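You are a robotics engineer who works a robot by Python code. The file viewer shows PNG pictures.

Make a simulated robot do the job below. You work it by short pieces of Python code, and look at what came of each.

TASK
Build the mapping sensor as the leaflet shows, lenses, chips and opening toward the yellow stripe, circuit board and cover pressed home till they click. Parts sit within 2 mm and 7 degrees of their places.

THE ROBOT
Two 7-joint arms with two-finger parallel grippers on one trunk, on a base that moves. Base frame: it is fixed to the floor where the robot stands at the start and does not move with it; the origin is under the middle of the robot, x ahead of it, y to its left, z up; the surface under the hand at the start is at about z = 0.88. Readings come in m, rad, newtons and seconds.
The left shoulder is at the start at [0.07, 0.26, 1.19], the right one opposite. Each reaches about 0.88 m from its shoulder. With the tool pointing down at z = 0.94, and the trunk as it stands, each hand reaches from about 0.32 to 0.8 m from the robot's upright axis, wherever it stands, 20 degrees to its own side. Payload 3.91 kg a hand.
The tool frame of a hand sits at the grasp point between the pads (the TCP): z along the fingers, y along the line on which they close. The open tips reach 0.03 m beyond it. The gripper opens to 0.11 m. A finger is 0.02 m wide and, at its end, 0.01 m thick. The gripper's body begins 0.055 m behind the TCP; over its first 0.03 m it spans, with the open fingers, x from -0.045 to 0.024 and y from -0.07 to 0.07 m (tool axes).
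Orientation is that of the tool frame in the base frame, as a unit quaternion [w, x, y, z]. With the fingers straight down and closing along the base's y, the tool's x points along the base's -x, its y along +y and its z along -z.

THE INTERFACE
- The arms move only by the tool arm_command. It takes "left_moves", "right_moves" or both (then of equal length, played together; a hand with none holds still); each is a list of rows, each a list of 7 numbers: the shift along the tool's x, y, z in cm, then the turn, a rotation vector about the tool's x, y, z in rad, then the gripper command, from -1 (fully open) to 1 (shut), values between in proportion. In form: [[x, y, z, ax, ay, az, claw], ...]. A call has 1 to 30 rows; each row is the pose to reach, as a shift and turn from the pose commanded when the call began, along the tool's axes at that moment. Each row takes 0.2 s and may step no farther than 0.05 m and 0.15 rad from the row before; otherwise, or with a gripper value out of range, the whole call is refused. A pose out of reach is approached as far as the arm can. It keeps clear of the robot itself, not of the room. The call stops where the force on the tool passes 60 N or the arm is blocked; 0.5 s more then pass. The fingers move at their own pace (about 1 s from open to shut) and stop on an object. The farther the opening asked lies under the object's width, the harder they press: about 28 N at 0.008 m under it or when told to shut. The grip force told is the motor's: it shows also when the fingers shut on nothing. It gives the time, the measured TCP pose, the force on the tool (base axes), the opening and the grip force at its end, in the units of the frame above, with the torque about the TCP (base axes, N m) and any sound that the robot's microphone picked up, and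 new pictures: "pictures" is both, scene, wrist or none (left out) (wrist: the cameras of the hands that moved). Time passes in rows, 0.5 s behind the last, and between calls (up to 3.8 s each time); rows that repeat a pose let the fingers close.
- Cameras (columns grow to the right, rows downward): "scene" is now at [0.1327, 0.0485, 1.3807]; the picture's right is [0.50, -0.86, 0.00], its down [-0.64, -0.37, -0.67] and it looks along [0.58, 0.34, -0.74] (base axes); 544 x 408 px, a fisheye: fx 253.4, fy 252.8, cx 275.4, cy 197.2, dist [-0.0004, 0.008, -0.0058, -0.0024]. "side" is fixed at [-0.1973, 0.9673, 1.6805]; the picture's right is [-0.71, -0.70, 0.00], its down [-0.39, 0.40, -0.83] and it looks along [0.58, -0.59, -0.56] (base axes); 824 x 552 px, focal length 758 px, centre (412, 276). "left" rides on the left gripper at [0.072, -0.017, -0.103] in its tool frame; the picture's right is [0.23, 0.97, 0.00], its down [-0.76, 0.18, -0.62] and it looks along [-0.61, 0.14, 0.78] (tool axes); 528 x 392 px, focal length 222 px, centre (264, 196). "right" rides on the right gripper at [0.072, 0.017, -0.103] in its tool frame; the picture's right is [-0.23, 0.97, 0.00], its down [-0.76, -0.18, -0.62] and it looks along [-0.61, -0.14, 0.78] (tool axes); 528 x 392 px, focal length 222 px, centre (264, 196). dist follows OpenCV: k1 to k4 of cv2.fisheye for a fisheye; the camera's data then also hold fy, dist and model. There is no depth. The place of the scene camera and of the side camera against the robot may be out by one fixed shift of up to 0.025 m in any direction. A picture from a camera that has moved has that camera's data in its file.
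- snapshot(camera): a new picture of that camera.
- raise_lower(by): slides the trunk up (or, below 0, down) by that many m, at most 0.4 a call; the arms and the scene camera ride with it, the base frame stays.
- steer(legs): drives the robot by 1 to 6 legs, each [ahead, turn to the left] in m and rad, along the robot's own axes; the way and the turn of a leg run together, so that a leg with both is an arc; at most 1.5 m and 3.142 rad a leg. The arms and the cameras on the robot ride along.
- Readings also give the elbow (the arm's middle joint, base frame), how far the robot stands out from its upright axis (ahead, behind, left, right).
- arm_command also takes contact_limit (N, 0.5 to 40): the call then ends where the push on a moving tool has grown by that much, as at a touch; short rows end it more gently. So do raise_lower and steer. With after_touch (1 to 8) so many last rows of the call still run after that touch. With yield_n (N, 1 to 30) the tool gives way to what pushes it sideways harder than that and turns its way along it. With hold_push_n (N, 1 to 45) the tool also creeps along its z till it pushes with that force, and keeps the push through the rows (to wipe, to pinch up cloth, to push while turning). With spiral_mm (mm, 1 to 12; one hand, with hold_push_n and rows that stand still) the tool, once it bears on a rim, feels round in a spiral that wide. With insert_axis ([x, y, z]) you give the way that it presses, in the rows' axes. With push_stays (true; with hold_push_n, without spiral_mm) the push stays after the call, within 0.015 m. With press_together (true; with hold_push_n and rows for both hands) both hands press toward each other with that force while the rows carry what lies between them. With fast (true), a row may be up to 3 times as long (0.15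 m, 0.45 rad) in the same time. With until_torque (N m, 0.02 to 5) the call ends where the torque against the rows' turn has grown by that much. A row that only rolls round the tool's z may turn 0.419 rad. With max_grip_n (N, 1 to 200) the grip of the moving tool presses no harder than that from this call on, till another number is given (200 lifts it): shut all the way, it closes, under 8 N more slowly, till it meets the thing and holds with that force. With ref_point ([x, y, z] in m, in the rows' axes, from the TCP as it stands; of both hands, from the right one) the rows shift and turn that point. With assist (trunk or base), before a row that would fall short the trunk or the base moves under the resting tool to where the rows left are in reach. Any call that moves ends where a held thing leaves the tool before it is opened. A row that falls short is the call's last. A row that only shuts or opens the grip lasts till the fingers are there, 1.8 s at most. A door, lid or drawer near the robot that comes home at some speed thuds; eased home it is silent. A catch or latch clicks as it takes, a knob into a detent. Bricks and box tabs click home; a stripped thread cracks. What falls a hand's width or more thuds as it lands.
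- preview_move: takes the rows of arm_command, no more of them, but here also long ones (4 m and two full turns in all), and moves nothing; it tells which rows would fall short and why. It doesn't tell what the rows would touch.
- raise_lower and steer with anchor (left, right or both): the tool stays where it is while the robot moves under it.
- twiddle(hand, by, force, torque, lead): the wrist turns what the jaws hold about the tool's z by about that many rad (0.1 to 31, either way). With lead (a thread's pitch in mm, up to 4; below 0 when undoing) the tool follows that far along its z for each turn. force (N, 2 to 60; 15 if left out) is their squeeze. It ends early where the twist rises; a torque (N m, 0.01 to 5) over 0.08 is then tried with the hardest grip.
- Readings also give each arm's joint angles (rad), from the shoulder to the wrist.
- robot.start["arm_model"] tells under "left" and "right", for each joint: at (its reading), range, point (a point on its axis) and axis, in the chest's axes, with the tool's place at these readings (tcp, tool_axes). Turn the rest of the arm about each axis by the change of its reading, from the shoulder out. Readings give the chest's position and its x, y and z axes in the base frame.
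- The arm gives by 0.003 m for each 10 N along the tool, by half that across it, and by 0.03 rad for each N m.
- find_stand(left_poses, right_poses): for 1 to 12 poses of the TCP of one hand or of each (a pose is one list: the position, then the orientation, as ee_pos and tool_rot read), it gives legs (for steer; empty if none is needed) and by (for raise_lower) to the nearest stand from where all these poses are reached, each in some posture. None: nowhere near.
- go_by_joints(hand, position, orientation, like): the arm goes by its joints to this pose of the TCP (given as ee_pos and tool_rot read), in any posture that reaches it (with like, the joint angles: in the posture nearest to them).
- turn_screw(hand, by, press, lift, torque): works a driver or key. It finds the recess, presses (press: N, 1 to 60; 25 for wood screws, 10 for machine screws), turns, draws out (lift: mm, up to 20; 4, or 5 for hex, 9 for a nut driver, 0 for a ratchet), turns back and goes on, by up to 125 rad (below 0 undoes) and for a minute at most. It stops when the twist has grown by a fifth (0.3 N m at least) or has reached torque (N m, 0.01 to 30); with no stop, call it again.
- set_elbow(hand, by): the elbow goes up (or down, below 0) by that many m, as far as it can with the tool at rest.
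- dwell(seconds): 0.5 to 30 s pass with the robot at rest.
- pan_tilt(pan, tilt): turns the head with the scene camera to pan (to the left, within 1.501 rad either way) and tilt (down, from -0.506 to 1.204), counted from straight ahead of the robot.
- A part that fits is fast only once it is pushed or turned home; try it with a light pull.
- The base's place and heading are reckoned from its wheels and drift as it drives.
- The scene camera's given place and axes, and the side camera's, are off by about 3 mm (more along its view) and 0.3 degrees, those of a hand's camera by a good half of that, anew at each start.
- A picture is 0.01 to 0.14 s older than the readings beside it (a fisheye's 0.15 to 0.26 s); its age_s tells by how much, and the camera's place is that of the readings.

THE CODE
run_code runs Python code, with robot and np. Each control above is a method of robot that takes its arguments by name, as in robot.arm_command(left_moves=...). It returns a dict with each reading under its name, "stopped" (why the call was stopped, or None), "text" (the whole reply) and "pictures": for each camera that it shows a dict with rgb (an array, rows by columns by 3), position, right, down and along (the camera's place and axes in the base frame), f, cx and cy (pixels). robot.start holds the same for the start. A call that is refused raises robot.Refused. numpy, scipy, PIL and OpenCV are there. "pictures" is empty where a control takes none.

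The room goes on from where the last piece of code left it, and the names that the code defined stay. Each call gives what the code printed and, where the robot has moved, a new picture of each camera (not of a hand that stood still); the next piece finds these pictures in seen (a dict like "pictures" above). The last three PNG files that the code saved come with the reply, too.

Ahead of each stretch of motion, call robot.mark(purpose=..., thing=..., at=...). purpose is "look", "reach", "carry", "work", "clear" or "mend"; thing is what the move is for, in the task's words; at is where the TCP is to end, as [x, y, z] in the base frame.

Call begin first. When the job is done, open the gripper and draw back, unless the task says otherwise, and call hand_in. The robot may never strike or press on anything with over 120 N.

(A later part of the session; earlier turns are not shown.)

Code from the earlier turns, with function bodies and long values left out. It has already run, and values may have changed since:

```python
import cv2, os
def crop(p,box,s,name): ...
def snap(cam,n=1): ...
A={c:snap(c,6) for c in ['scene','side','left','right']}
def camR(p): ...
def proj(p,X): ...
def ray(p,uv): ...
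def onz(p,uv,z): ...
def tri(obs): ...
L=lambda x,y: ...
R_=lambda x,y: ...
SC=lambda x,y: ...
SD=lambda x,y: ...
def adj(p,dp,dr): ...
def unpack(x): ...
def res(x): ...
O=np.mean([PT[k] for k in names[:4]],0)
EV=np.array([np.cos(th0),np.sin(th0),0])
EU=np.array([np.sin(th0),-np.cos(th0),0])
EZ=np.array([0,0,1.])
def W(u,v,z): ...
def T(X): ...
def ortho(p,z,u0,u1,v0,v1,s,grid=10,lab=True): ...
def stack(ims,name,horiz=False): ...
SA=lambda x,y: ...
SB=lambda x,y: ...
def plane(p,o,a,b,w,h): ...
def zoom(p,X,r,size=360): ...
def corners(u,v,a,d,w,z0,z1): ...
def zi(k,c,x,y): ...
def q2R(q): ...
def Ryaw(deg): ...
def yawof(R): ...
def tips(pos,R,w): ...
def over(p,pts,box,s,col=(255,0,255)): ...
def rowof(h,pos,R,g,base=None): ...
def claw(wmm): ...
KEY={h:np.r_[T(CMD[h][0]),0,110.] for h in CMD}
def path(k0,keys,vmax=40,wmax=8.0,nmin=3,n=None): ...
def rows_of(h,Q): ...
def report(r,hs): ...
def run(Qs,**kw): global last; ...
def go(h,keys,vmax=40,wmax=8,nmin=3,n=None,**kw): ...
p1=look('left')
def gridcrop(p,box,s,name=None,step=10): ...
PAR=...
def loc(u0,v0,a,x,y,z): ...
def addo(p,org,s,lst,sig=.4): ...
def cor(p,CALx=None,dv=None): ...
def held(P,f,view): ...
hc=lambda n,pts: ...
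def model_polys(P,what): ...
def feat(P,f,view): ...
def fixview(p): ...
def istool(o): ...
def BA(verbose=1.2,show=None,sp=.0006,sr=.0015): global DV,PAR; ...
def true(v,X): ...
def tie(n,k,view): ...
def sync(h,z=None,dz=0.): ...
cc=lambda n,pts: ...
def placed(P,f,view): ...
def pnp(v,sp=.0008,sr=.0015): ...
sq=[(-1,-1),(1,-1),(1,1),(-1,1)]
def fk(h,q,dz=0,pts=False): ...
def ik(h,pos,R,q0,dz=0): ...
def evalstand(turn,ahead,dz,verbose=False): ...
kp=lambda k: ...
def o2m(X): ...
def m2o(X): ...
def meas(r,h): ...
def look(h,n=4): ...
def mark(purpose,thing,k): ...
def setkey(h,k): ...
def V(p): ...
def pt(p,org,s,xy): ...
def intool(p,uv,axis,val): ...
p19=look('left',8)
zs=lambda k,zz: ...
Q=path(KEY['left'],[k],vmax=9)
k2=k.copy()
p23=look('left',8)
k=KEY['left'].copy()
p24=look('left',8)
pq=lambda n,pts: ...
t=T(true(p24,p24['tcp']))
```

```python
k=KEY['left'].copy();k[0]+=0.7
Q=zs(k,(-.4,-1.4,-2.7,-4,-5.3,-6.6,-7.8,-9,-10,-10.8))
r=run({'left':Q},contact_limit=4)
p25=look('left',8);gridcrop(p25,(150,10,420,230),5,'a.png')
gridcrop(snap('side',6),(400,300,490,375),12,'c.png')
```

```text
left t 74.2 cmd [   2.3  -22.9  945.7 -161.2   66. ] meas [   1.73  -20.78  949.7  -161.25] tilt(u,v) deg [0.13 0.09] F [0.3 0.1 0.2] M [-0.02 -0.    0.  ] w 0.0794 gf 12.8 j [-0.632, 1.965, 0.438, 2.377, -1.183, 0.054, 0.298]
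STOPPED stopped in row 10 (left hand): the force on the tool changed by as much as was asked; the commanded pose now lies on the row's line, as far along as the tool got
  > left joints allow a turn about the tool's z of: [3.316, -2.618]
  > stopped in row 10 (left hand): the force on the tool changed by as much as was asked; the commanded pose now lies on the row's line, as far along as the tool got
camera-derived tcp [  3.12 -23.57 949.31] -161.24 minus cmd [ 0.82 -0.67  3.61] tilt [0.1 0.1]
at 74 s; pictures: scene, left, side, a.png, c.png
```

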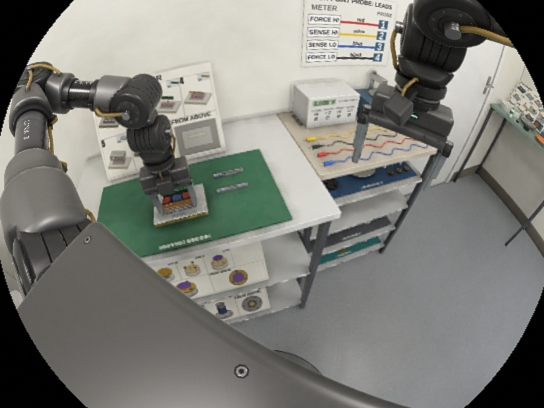

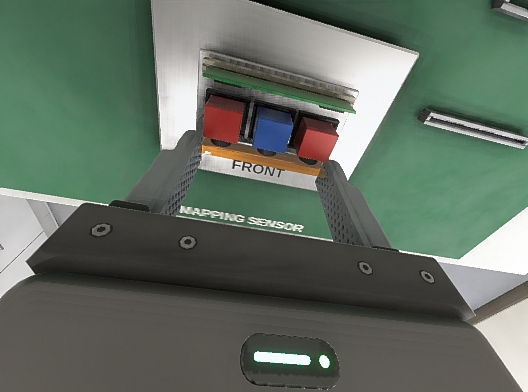

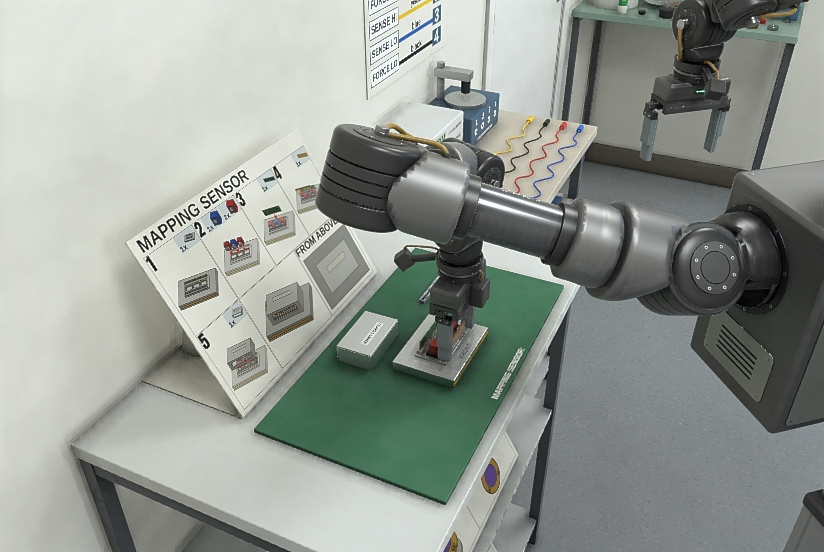

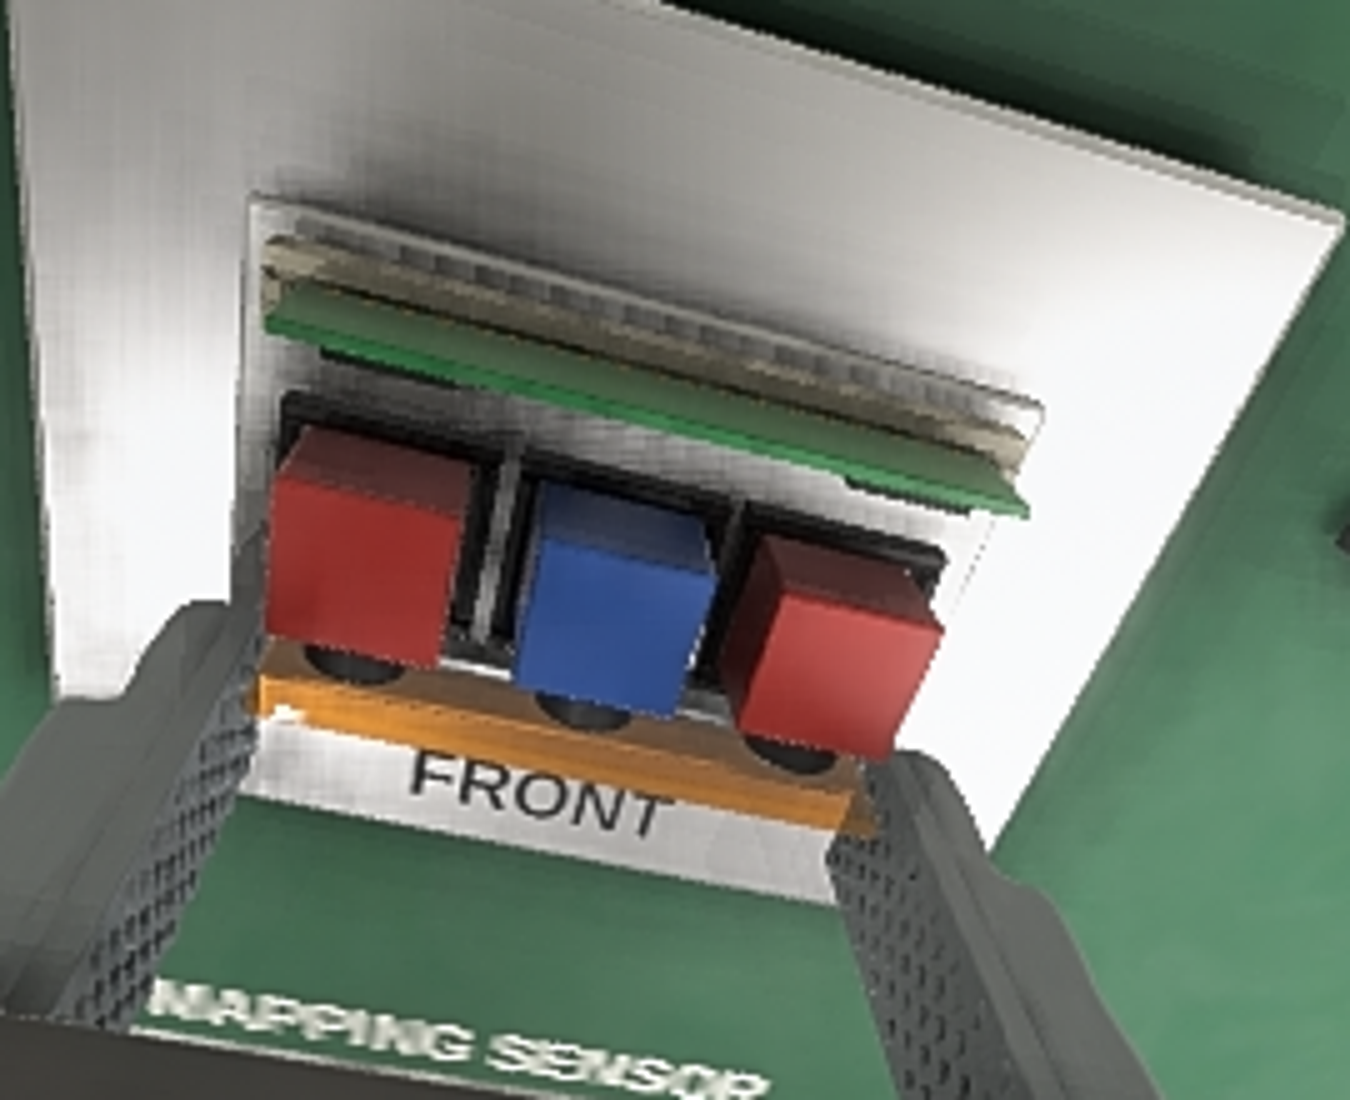

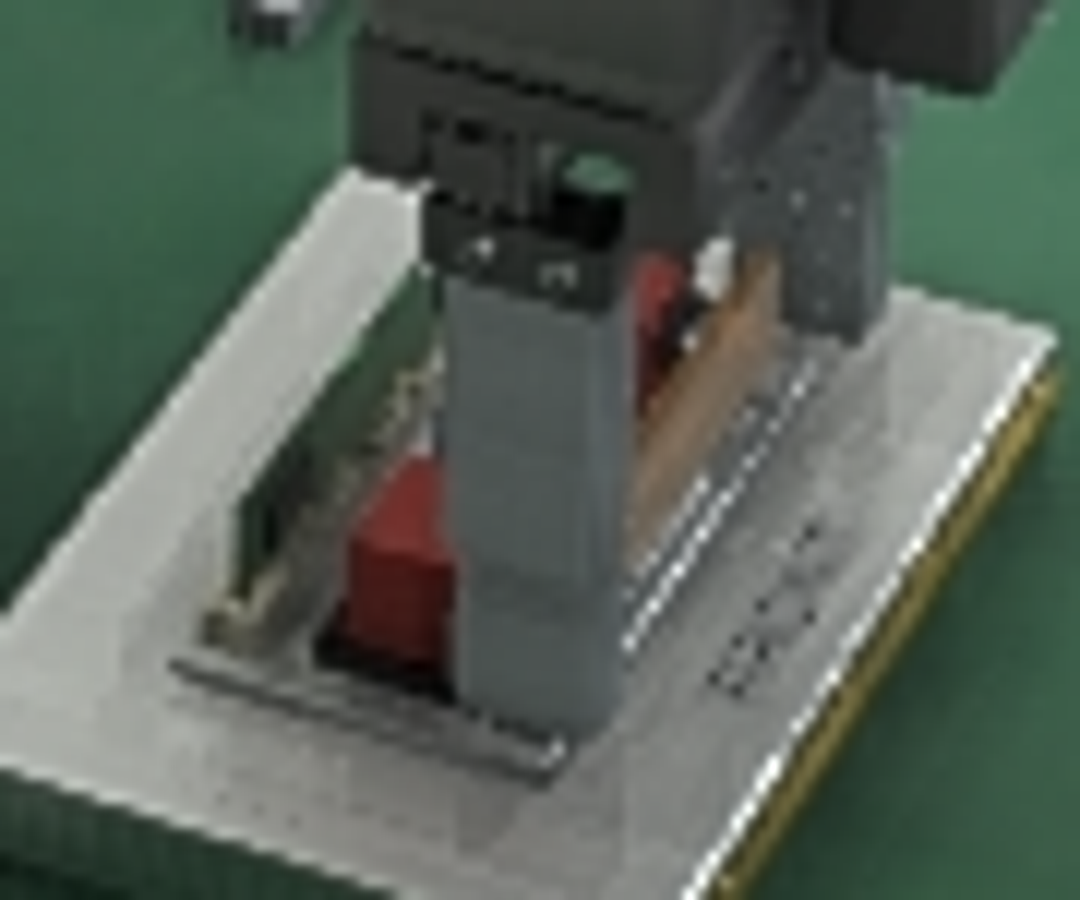

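```python
sync('left',946.7)
k=KEY['left'].copy();k[4]=88
mark('clear','orange filter',(k[0],k[1],975))
r=run({'left':np.array([k,k])})
yC=-161.2+PAR['Ca'];uC,vC=PAR['Cu']-.3,PAR['Cv']
mark('reach','cover',(uC,vC,928))
r=go('left',[(k[0],k[1],968,k[3],88),(-4,0,986,k[3],96),(uC+3,vC-12,980,yC,110),(uC,vC,957,yC,110)],vmax=30)
p26=look('left',8);gridcrop(p26,(120,30,420,230),4.5,'a.png')
gridcrop(snap('side',6),(400,300,490,375),12,'c.png')
ortho(V(p26),PAR['Cz'],-100,25,70,160,10,5).save('b.png')
```

```text
left t 75.2 cmd [   2.3  -22.9  946.7 -161.2   88. ] meas [   1.67  -20.65  949.5  -161.25] tilt(u,v) deg [ 0.11 -0.02] F [-0.7 -0.2 -0.1] M [-0.02 -0.05  0.02] w 0.0885 gf 0.1 j [-0.632, 1.963, 0.438, 2.375, -1.183, 0.054, 0.297]
  > left joints allow a turn about the tool's z of: [3.316, -2.618]
left t 77.9 cmd [ -36.4  114.1  957.  -159.7  110. ] meas [ -35.4   115.19  959.2  -159.63] tilt(u,v) deg [0.15 0.21] F [-0.1  0.8 -0.8] M [ 0.03 -0.04  0.01] w 0.1083 gf 0.1 j [-0.513, 1.991, 0.182, 1.857, -1.112, 0.244, -0.202]
  > left joints allow a turn about the tool's z of: [2.967, -3.142]
camera-derived tcp [-36.07 115.02 960.09] -159.62 minus cmd [0.35 0.92 3.09] tilt [0.24 0.23]
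at 78 s; pictures: scene, left, side, a.png, c.png, b.png
```

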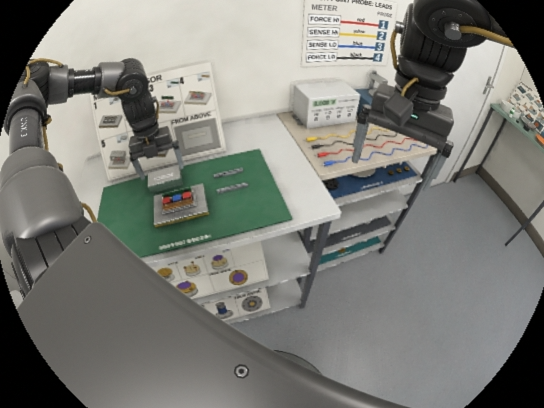

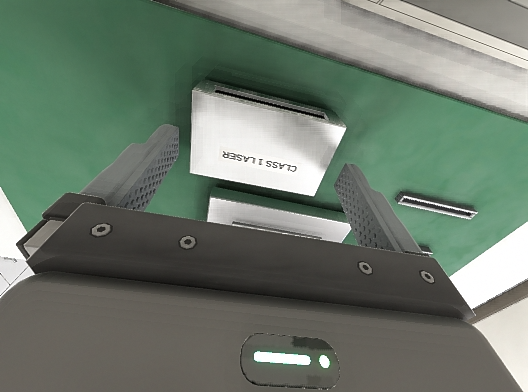

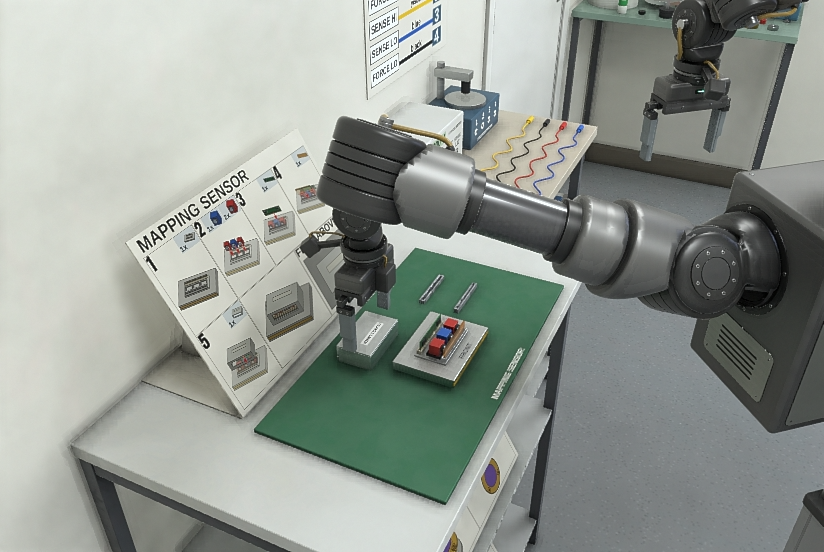

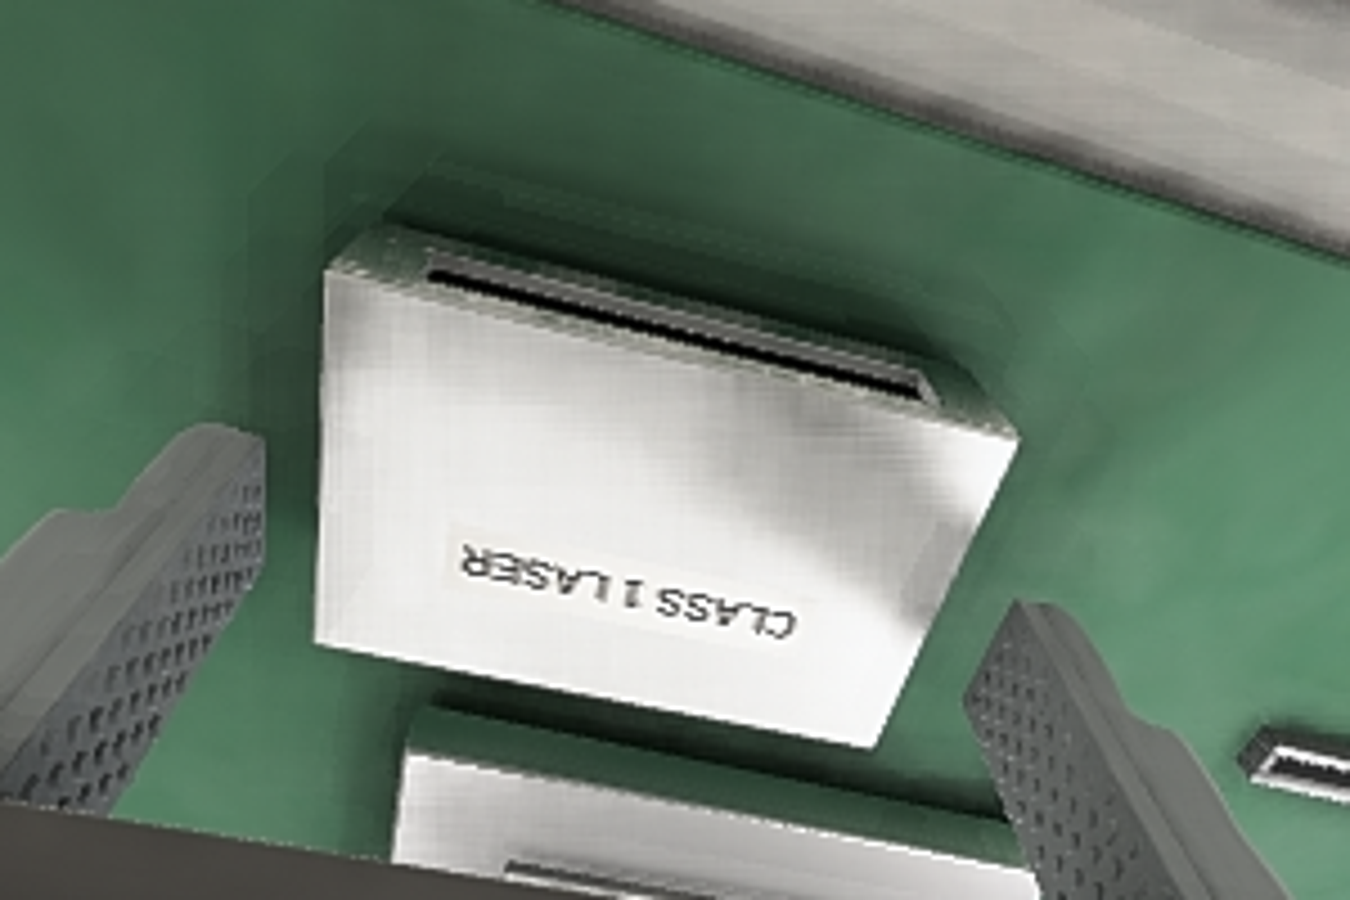

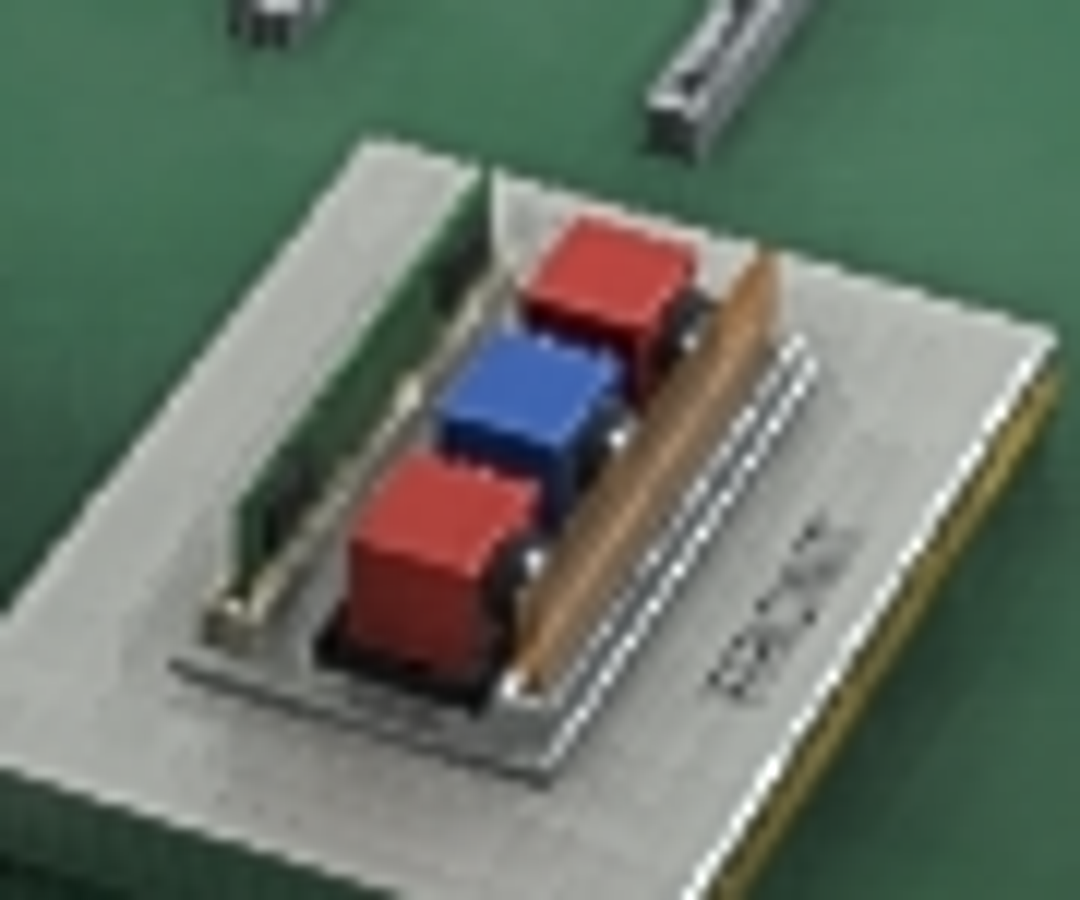

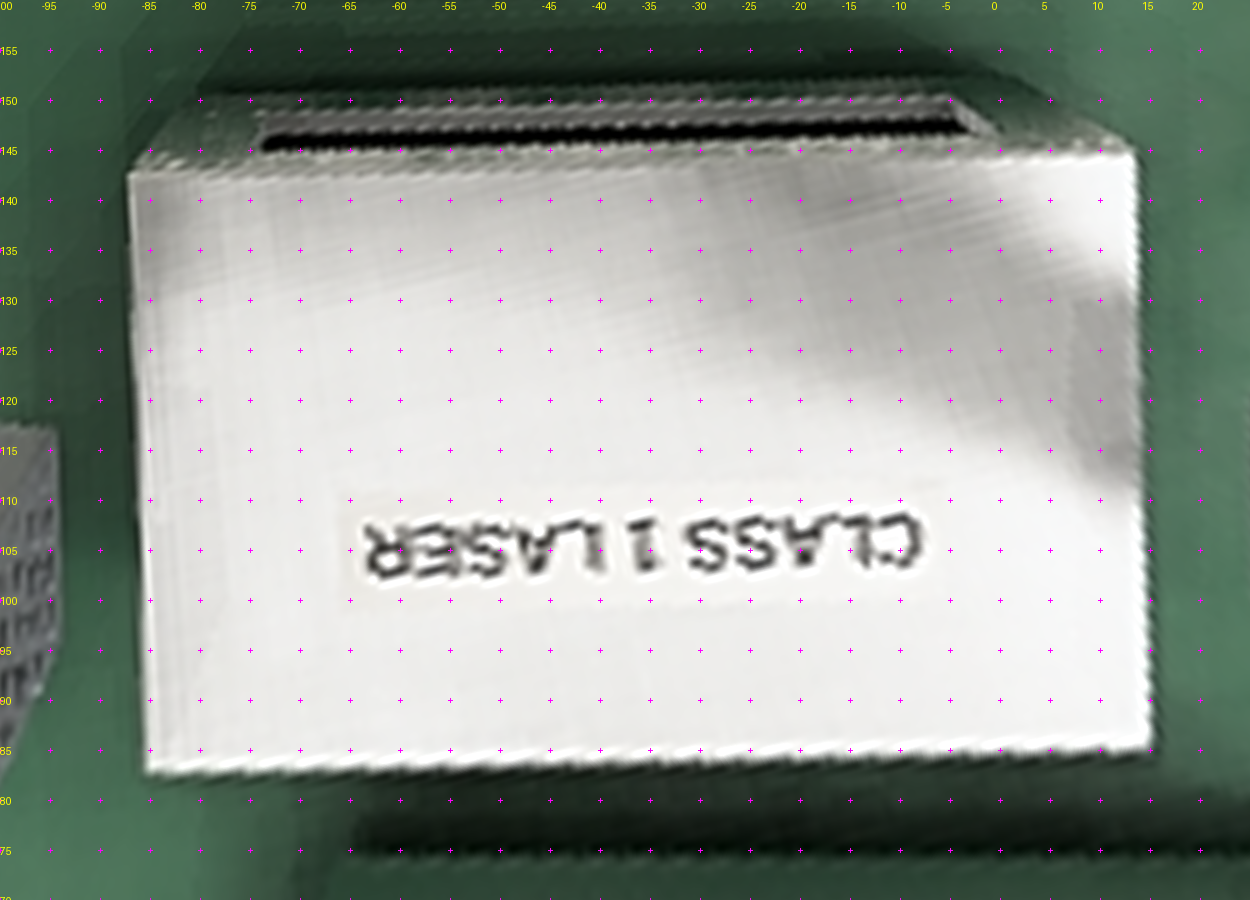

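```python
k=KEY['left'].copy();k[:3]+=[0,-1,-31.5];k[3]=-159.8
Q=path(KEY['left'],[k],vmax=10);k2=k.copy();k2[4]=85
r=run({'left':np.vstack([Q,k,k2,k2])},max_grip_n=200)
p27=look('left',8);gridcrop(p27,(120,50,420,250),4.5,'a.png')
ortho(V(p27),PAR['Cz'],-100,25,70,160,10,5).save('b.png')
kk=KEY['left'];seq=[(kk[0],kk[1],985,kk[3]),(-20,60,990,-250),(2,1,985,-341.2),(2,1,940,-341.2)]
print(robot.preview_move(left_moves=rows_of('left',[s+(85,) for s in seq]))['text'])
```

```text
left t 80.0 cmd [ -36.4  113.1  925.5 -159.8   85. ] meas [ -36.26  115.48  927.1  -159.63] tilt(u,v) deg [0.15 0.21] F [-0.8 -0.2  1.3] M [ 0.01 -0.04 -0.02] w 0.0996 gf 28.1 j [-0.607, 1.979, 0.192, 1.852, -1.044, 0.195, -0.194]
  > left joints allow a turn about the tool's z of: [2.967, -3.142]
camera-derived tcp [-34.54 113.81 928.16] -159.62 minus cmd [1.88 0.72 2.66] tilt [0.14 0.23]
left hand would fall short: row 3, 4 (row 3: joint 7 at its end (1 is at the shoulder); short by 0.005 m and 0.332 rad; another posture of the arm reaches the last pose; with assist the robot looks for a place from which the rows are in reach)
at 80 s; pictures: scene, left, side, a.png, b.png
```

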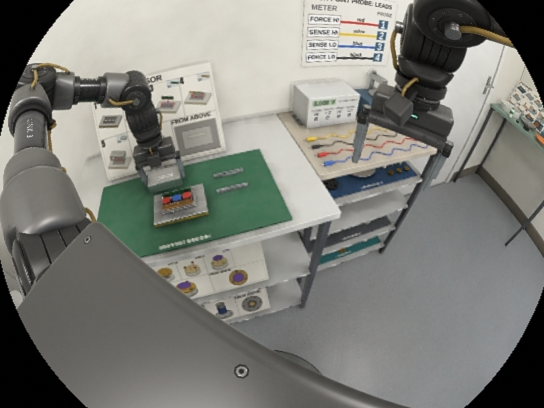

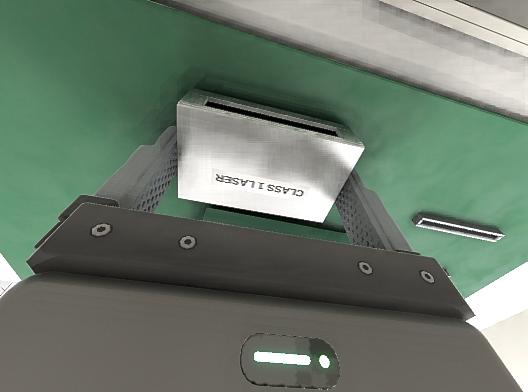

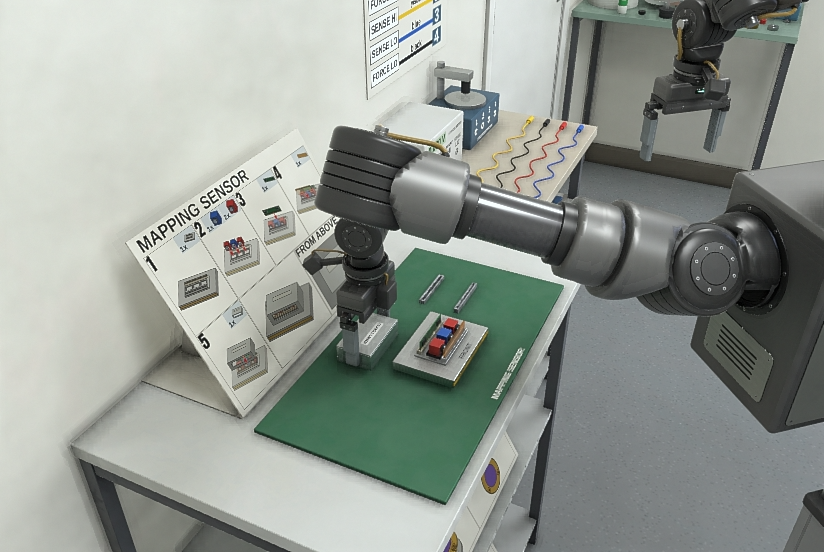

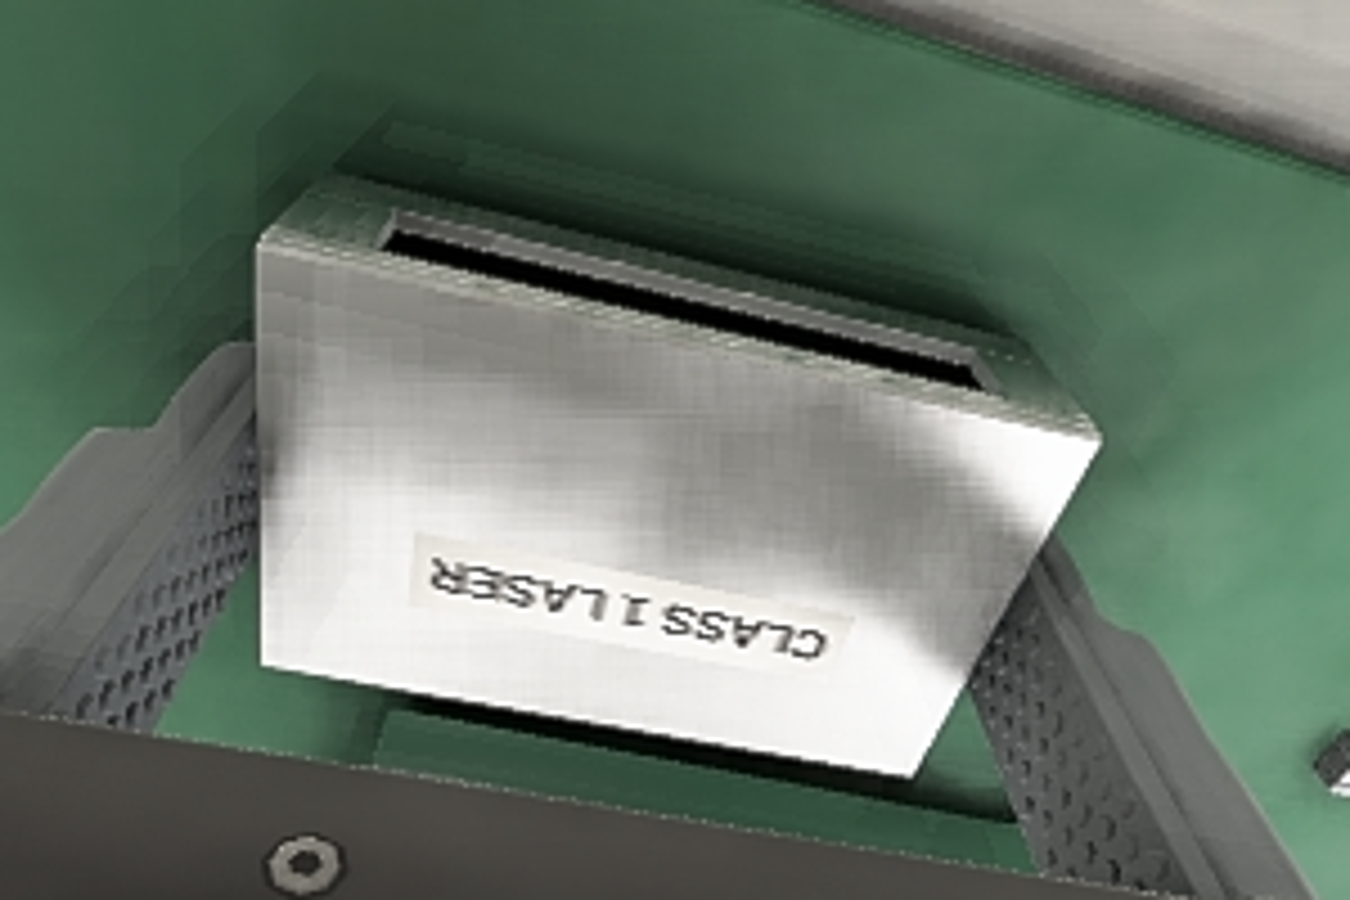

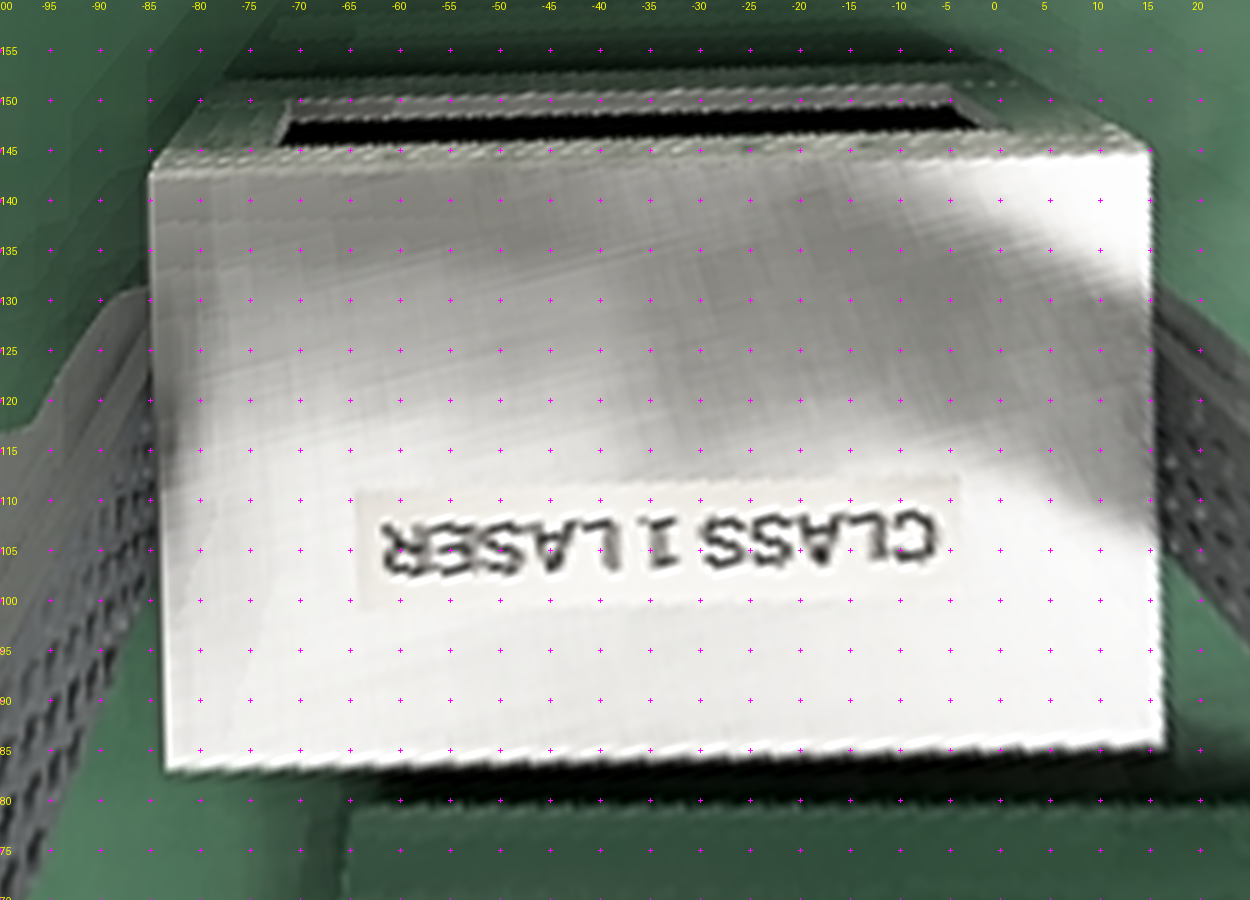

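```python
def rows_of(h,Q):
    out=[]
    for q in Q:
        r_=rowof(h,W(*q[:3]),Ryaw(q[3]),np.clip(claw(q[4]),-1,1));r_[3:6]=[0.,0.,float(-np.radians(q[3]-KEY[h][3]))];out.append([float(x) for x in r_])
    return out
kk=KEY['left'].copy()
keys=[(kk[0],kk[1]+1,950,kk[3]-3,85),(-28,92,982,-205,85),(-10,40,988,-275,85),(1.6,2,982,-335,85),(2,1.2,972,-341.15,85)]
Q=path(kk,keys,vmax=30,wmax=8.3);print(len(Q));print(np.round(Q,1))
print(robot.preview_move(left_moves=rows_of('left',[k for k in keys]+[(2,1.2,940,-341.15,85)]))['text'])
if len(Q)<=30:print(robot.preview_move(left_moves=rows_of('left',Q))['text'])
```

```text
30
[[ -36.4  113.3  929.2 -160.1   85. ]
 [ -36.4  113.9  940.4 -161.1   85. ]
 [ -36.4  114.   952.2 -163.6   85. ]
 [ -35.8  112.6  960.6 -168.4   85. ]
 [ -34.7  109.6  967.6 -174.8   85. ]
 [ -33.1  105.5  973.2 -182.4   85. ]
 [ -31.3  100.8  977.5 -190.5   85. ]
 [ -29.5   95.9  980.5 -198.5   85. ]
 [ -27.8   91.5  982.1 -205.9   85. ]
 [ -26.2   86.9  983.2 -212.9   85. ]
 [ -24.4   82.   984.2 -219.9   85. ]
 [ -22.5   76.8  985.1 -227.    85. ]
 [ -20.6   71.3  985.9 -234.1   85. ]
 [ -18.7   65.8  986.5 -241.1   85. ]
 [ -16.7   60.1  987.1 -248.2   85. ]
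 [ -14.8   54.5  987.5 -255.3   85. ]
 [ -13.    49.1  987.8 -262.4   85. ]
 [ -11.3   43.9  988.  -269.5   85. ]
 [  -9.7   38.9  988.  -276.6   85. ]
 [  -8.    33.7  987.9 -283.8   85. ]
 [  -6.4   28.2  987.7 -291.2   85. ]
 [  -4.7   22.6  987.3 -298.6   85. ]
 [  -3.1   17.2  986.8 -306.    85. ]
 [  -1.7   12.2  986.1 -313.3   85. ]
 [  -0.4    7.9  985.1 -320.3   85. ]
 [   0.7    4.5  983.9 -326.9   85. ]
 [   1.4    2.4  982.5 -333.1   85. ]
 [   1.8    1.5  978.9 -337.8   85. ]
 [   2.     1.3  973.7 -340.3   85. ]
 [   2.     1.2  972.  -341.2   85. ]]
every row is in reach
every row is in reach
at 80 s; pictures: scene, side
```

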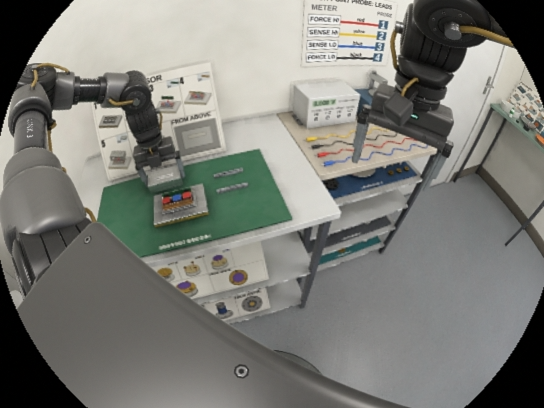

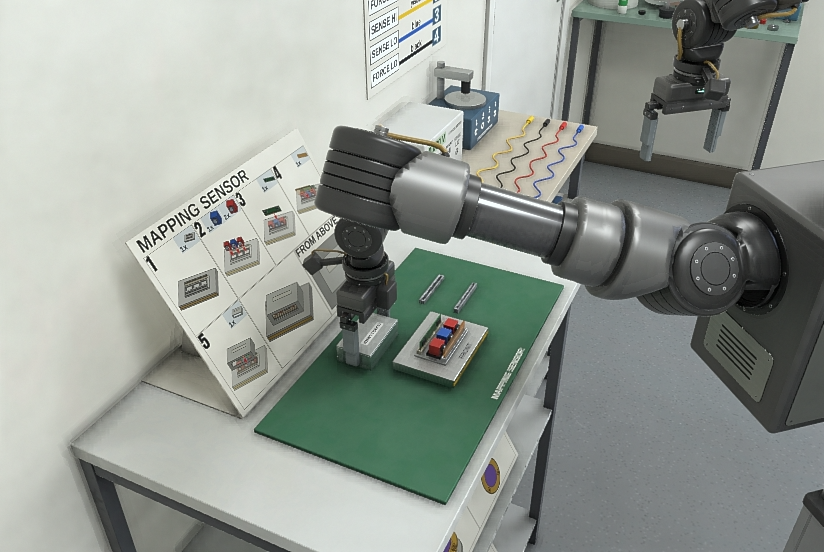

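```python
mark('carry','cover',(2.5,1.5,945))
keys=[(kk[0],kk[1]+1,950,kk[3]-3,85),(-28,92,982,-205,85),(-10,40,988,-275,85),(2,2.2,983,-335,85),(2.5,1.5,973,-341.1,85)]
Q=path(kk,keys,vmax=30,wmax=8.4)
r=run({'left':Q})
m=meas(r,'left')
if not r['stopped'] and abs(m[3]+341.1)<.8 and np.abs(m[:2]-[2,3.2]).max()<2.5:
    r=go('left',[(2.5,1.5,952.5,-341.1,85)],vmax=5,contact_limit=4)
p28=look('left',8);gridcrop(p28,(100,10,460,250),3.8,'a.png')
gridcrop(snap('side',6),(390,295,495,390),11,'c.png')
```

```text
left t 86.4 cmd [   2.5    1.5  973.  -341.1   85. ] meas [   2.98    2.84  974.9  -341.03] tilt(u,v) deg [0.38 0.17] F [-0.2  0.4 -0.9] M [0.02 0.02 0.01] w 0.0996 gf 27.6 j [-0.428, 2.143, 0.119, 2.297, -0.953, 0.15, -2.922]
  > left joints allow a turn about the tool's z of: [0.0, -5.934]
left t 88.4 cmd [   2.5    1.5  952.5 -341.1   85. ] meas [   1.68    4.02  953.3  -341.03] tilt(u,v) deg [0.38 0.17] F [-0.4  0.1 -1.2] M [ 0.02  0.03 -0.01] w 0.0996 gf 27.9 j [-0.501, 2.128, 0.124, 2.29, -0.925, 0.093, -2.929]
  > left joints allow a turn about the tool's z of: [0.0, -5.934]
camera-derived tcp [  1.69   1.77 954.64] 19.16 minus cmd [-0.81  0.27  2.14] tilt [0.36 0.12]
at 88 s; pictures: scene, left, side, a.png, c.png
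```

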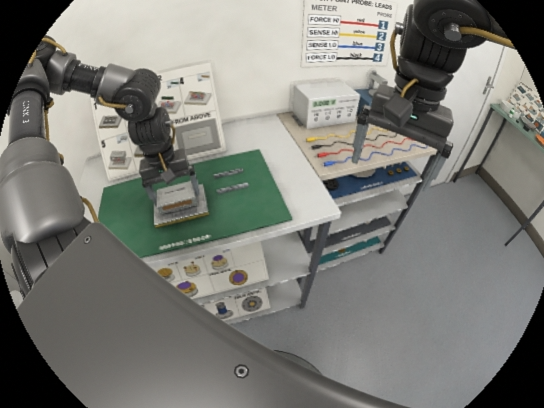

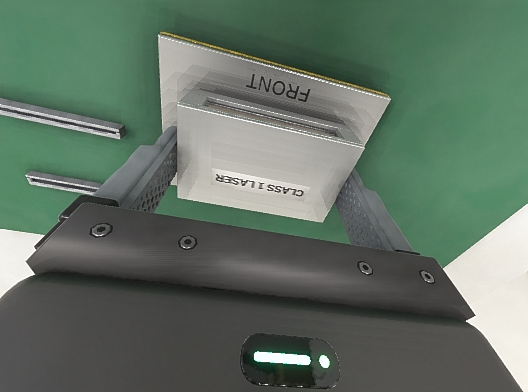

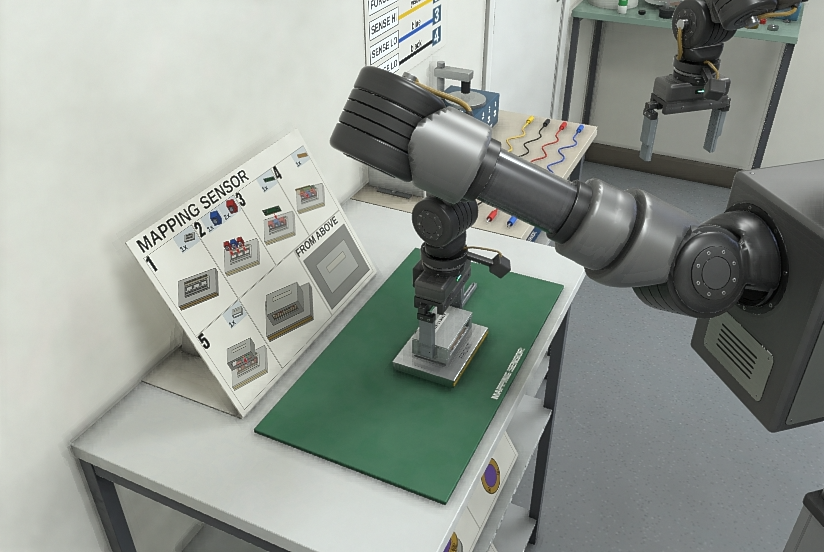

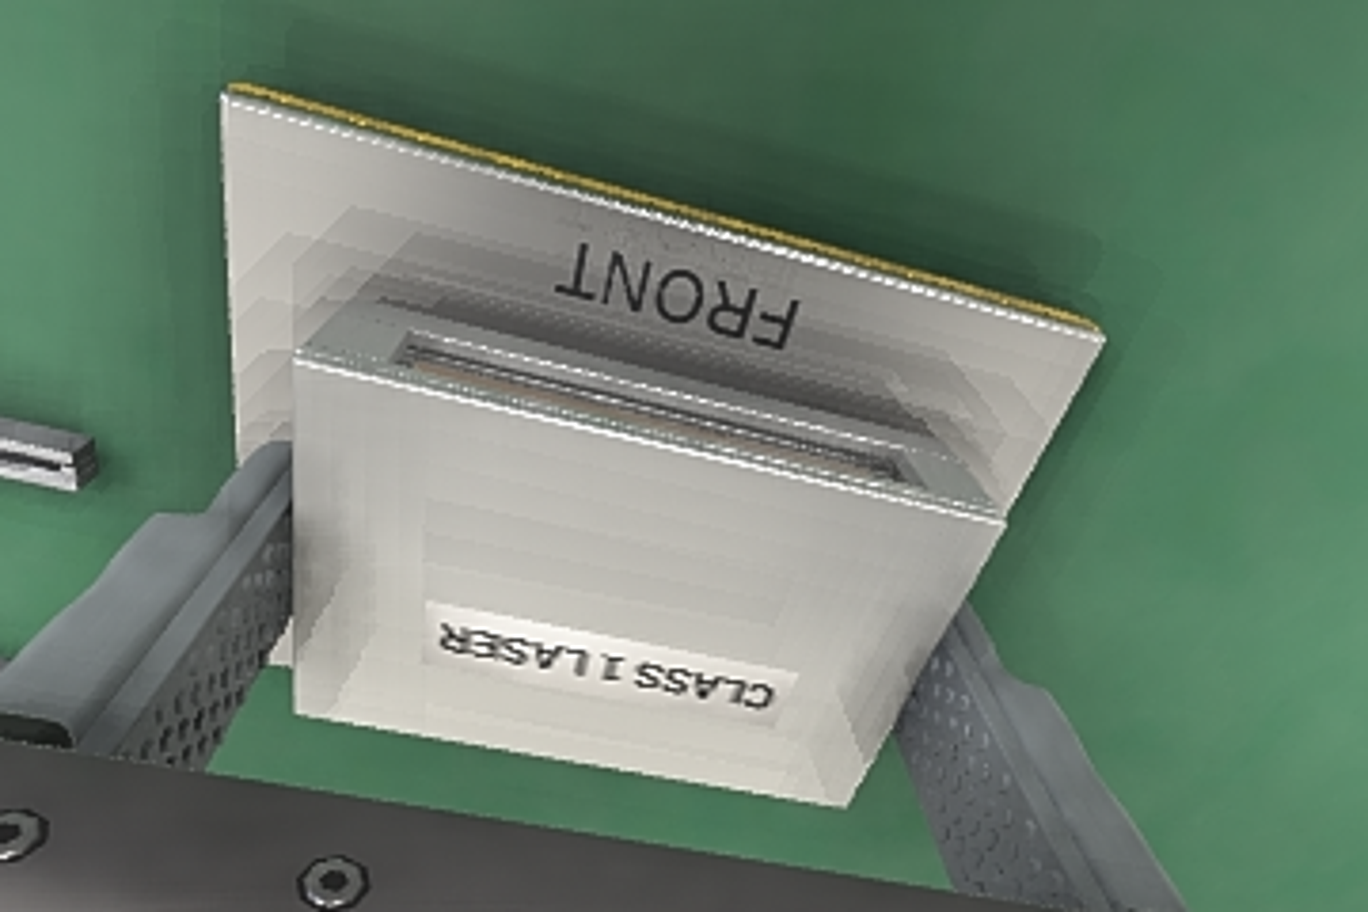

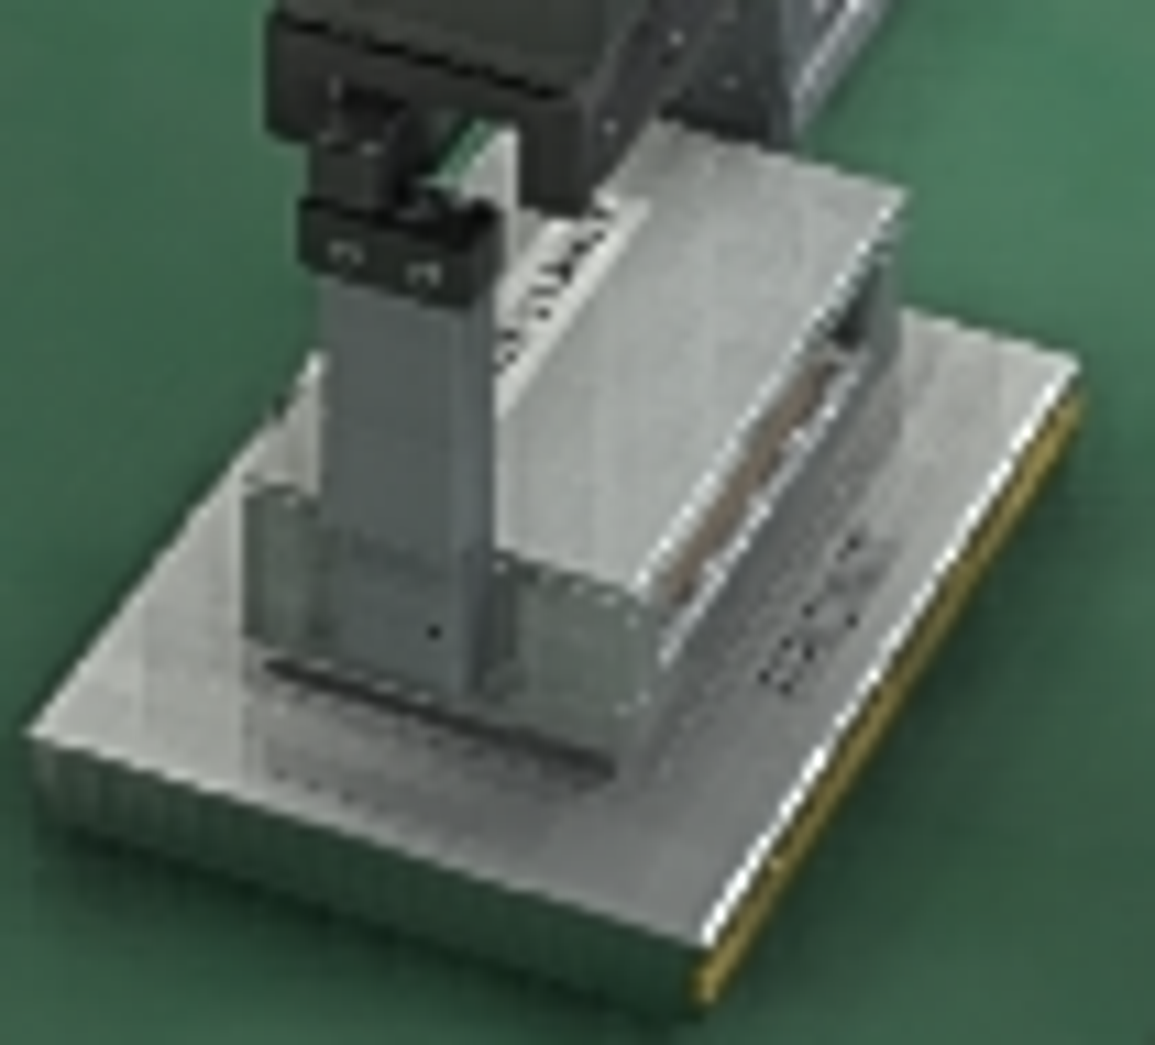

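```python
def edgepos(p,z,axis,c,rng,half=3,sign=0):
    # mean profile across an edge, in plate-frame mm
    s=np.arange(c-half,c+half,.05);t=np.linspace(*rng,120)
    Sg,Tt=np.meshgrid(s,t);U,Vv=(Sg,Tt) if axis==0 else (Tt,Sg)
    X=O+U[...,None]*EU/1000+Vv[...,None]*EV/1000+EZ*z/1000
    uv=(proj(p,X)-.5).astype(np.float32);im=cv2.remap(p['rgb'].astype(np.float32),uv[...,0],uv[...,1],cv2.INTER_LINEAR)[...,2].mean(0)
    g=np.gradient(im);g=np.abs(g) if sign==0 else g*sign
    g=np.convolve(g,np.ones(9)/9,'same');i=np.argmax(g);lo=max(0,i-14);w=np.clip(g[lo:i+15]-.4*g[i],0,None)
    return round(float((s[lo:i+15]*w).sum()/w.sum()),2)
q=V(p28);zc=T(p28['tcp'])[2]-(928.16-PAR['Cz']);zp=PAR['pz'];print(zc)
print('plate L',edgepos(q,zp,0,-69.2,(-45,-15),sign=1),'R',edgepos(q,zp,0,74.7,(-45,-15),sign=-1),'F',edgepos(q,zp,1,-50.2,(-65,-35),2,sign=1),edgepos(q,zp,1,-50.2,(40,70),2,sign=1),'model',PAR['pu']-PAR['phx'],PAR['pu']+PAR['phx'],PAR['pv']-PAR['phy'])
print('cover L',edgepos(q,zc,0,-48,(-20,-12),sign=1),edgepos(q,zc,0,-48,(0,28),sign=1),'R',edgepos(q,zc,0,52,(-10,15),sign=-1),edgepos(q,zc,0,52,(22,30),sign=-1),'B',edgepos(q,zc,1,31.5,(-44,-20),sign=-1),edgepos(q,zc,1,31.5,(25,48),sign=-1))
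q7=V(p27);print('cover in p27 far edge',edgepos(q7,PAR['Cz'],1,83.3,(-80,-70),sign=1),edgepos(q7,PAR['Cz'],1,85.2,(3,13),sign=1))
stack([ortho(q,zc,-75,80,-35,38,8,5),ortho(q,zp,-75,80,-58,10,8,5)],'a.png')
sd=snap('side',8);sd['hand']='side';qs=cor(sd,None,A['side']['dv'])
cov=[np.array([W(PAR['pu']+a*50.2,PAR['pv']+b*30,z) for a,b in sq]) for z in(zc,zc-30)]
over(qs,cov+model_polys(PAR,['pl']),(390,295,495,390),11).save('c.png')
```

```text
945.3051318392102
plate L -70.29 R 74.12 F -49.1 -49.02 model -69.19672806540696 74.68805543653933 -50.25633518234379
cover L -48.1 -48.29 R 51.88 51.89 B 31.26 32.11
cover in p27 far edge 83.19 85.17
at 88 s; pictures: a.png, c.png
```

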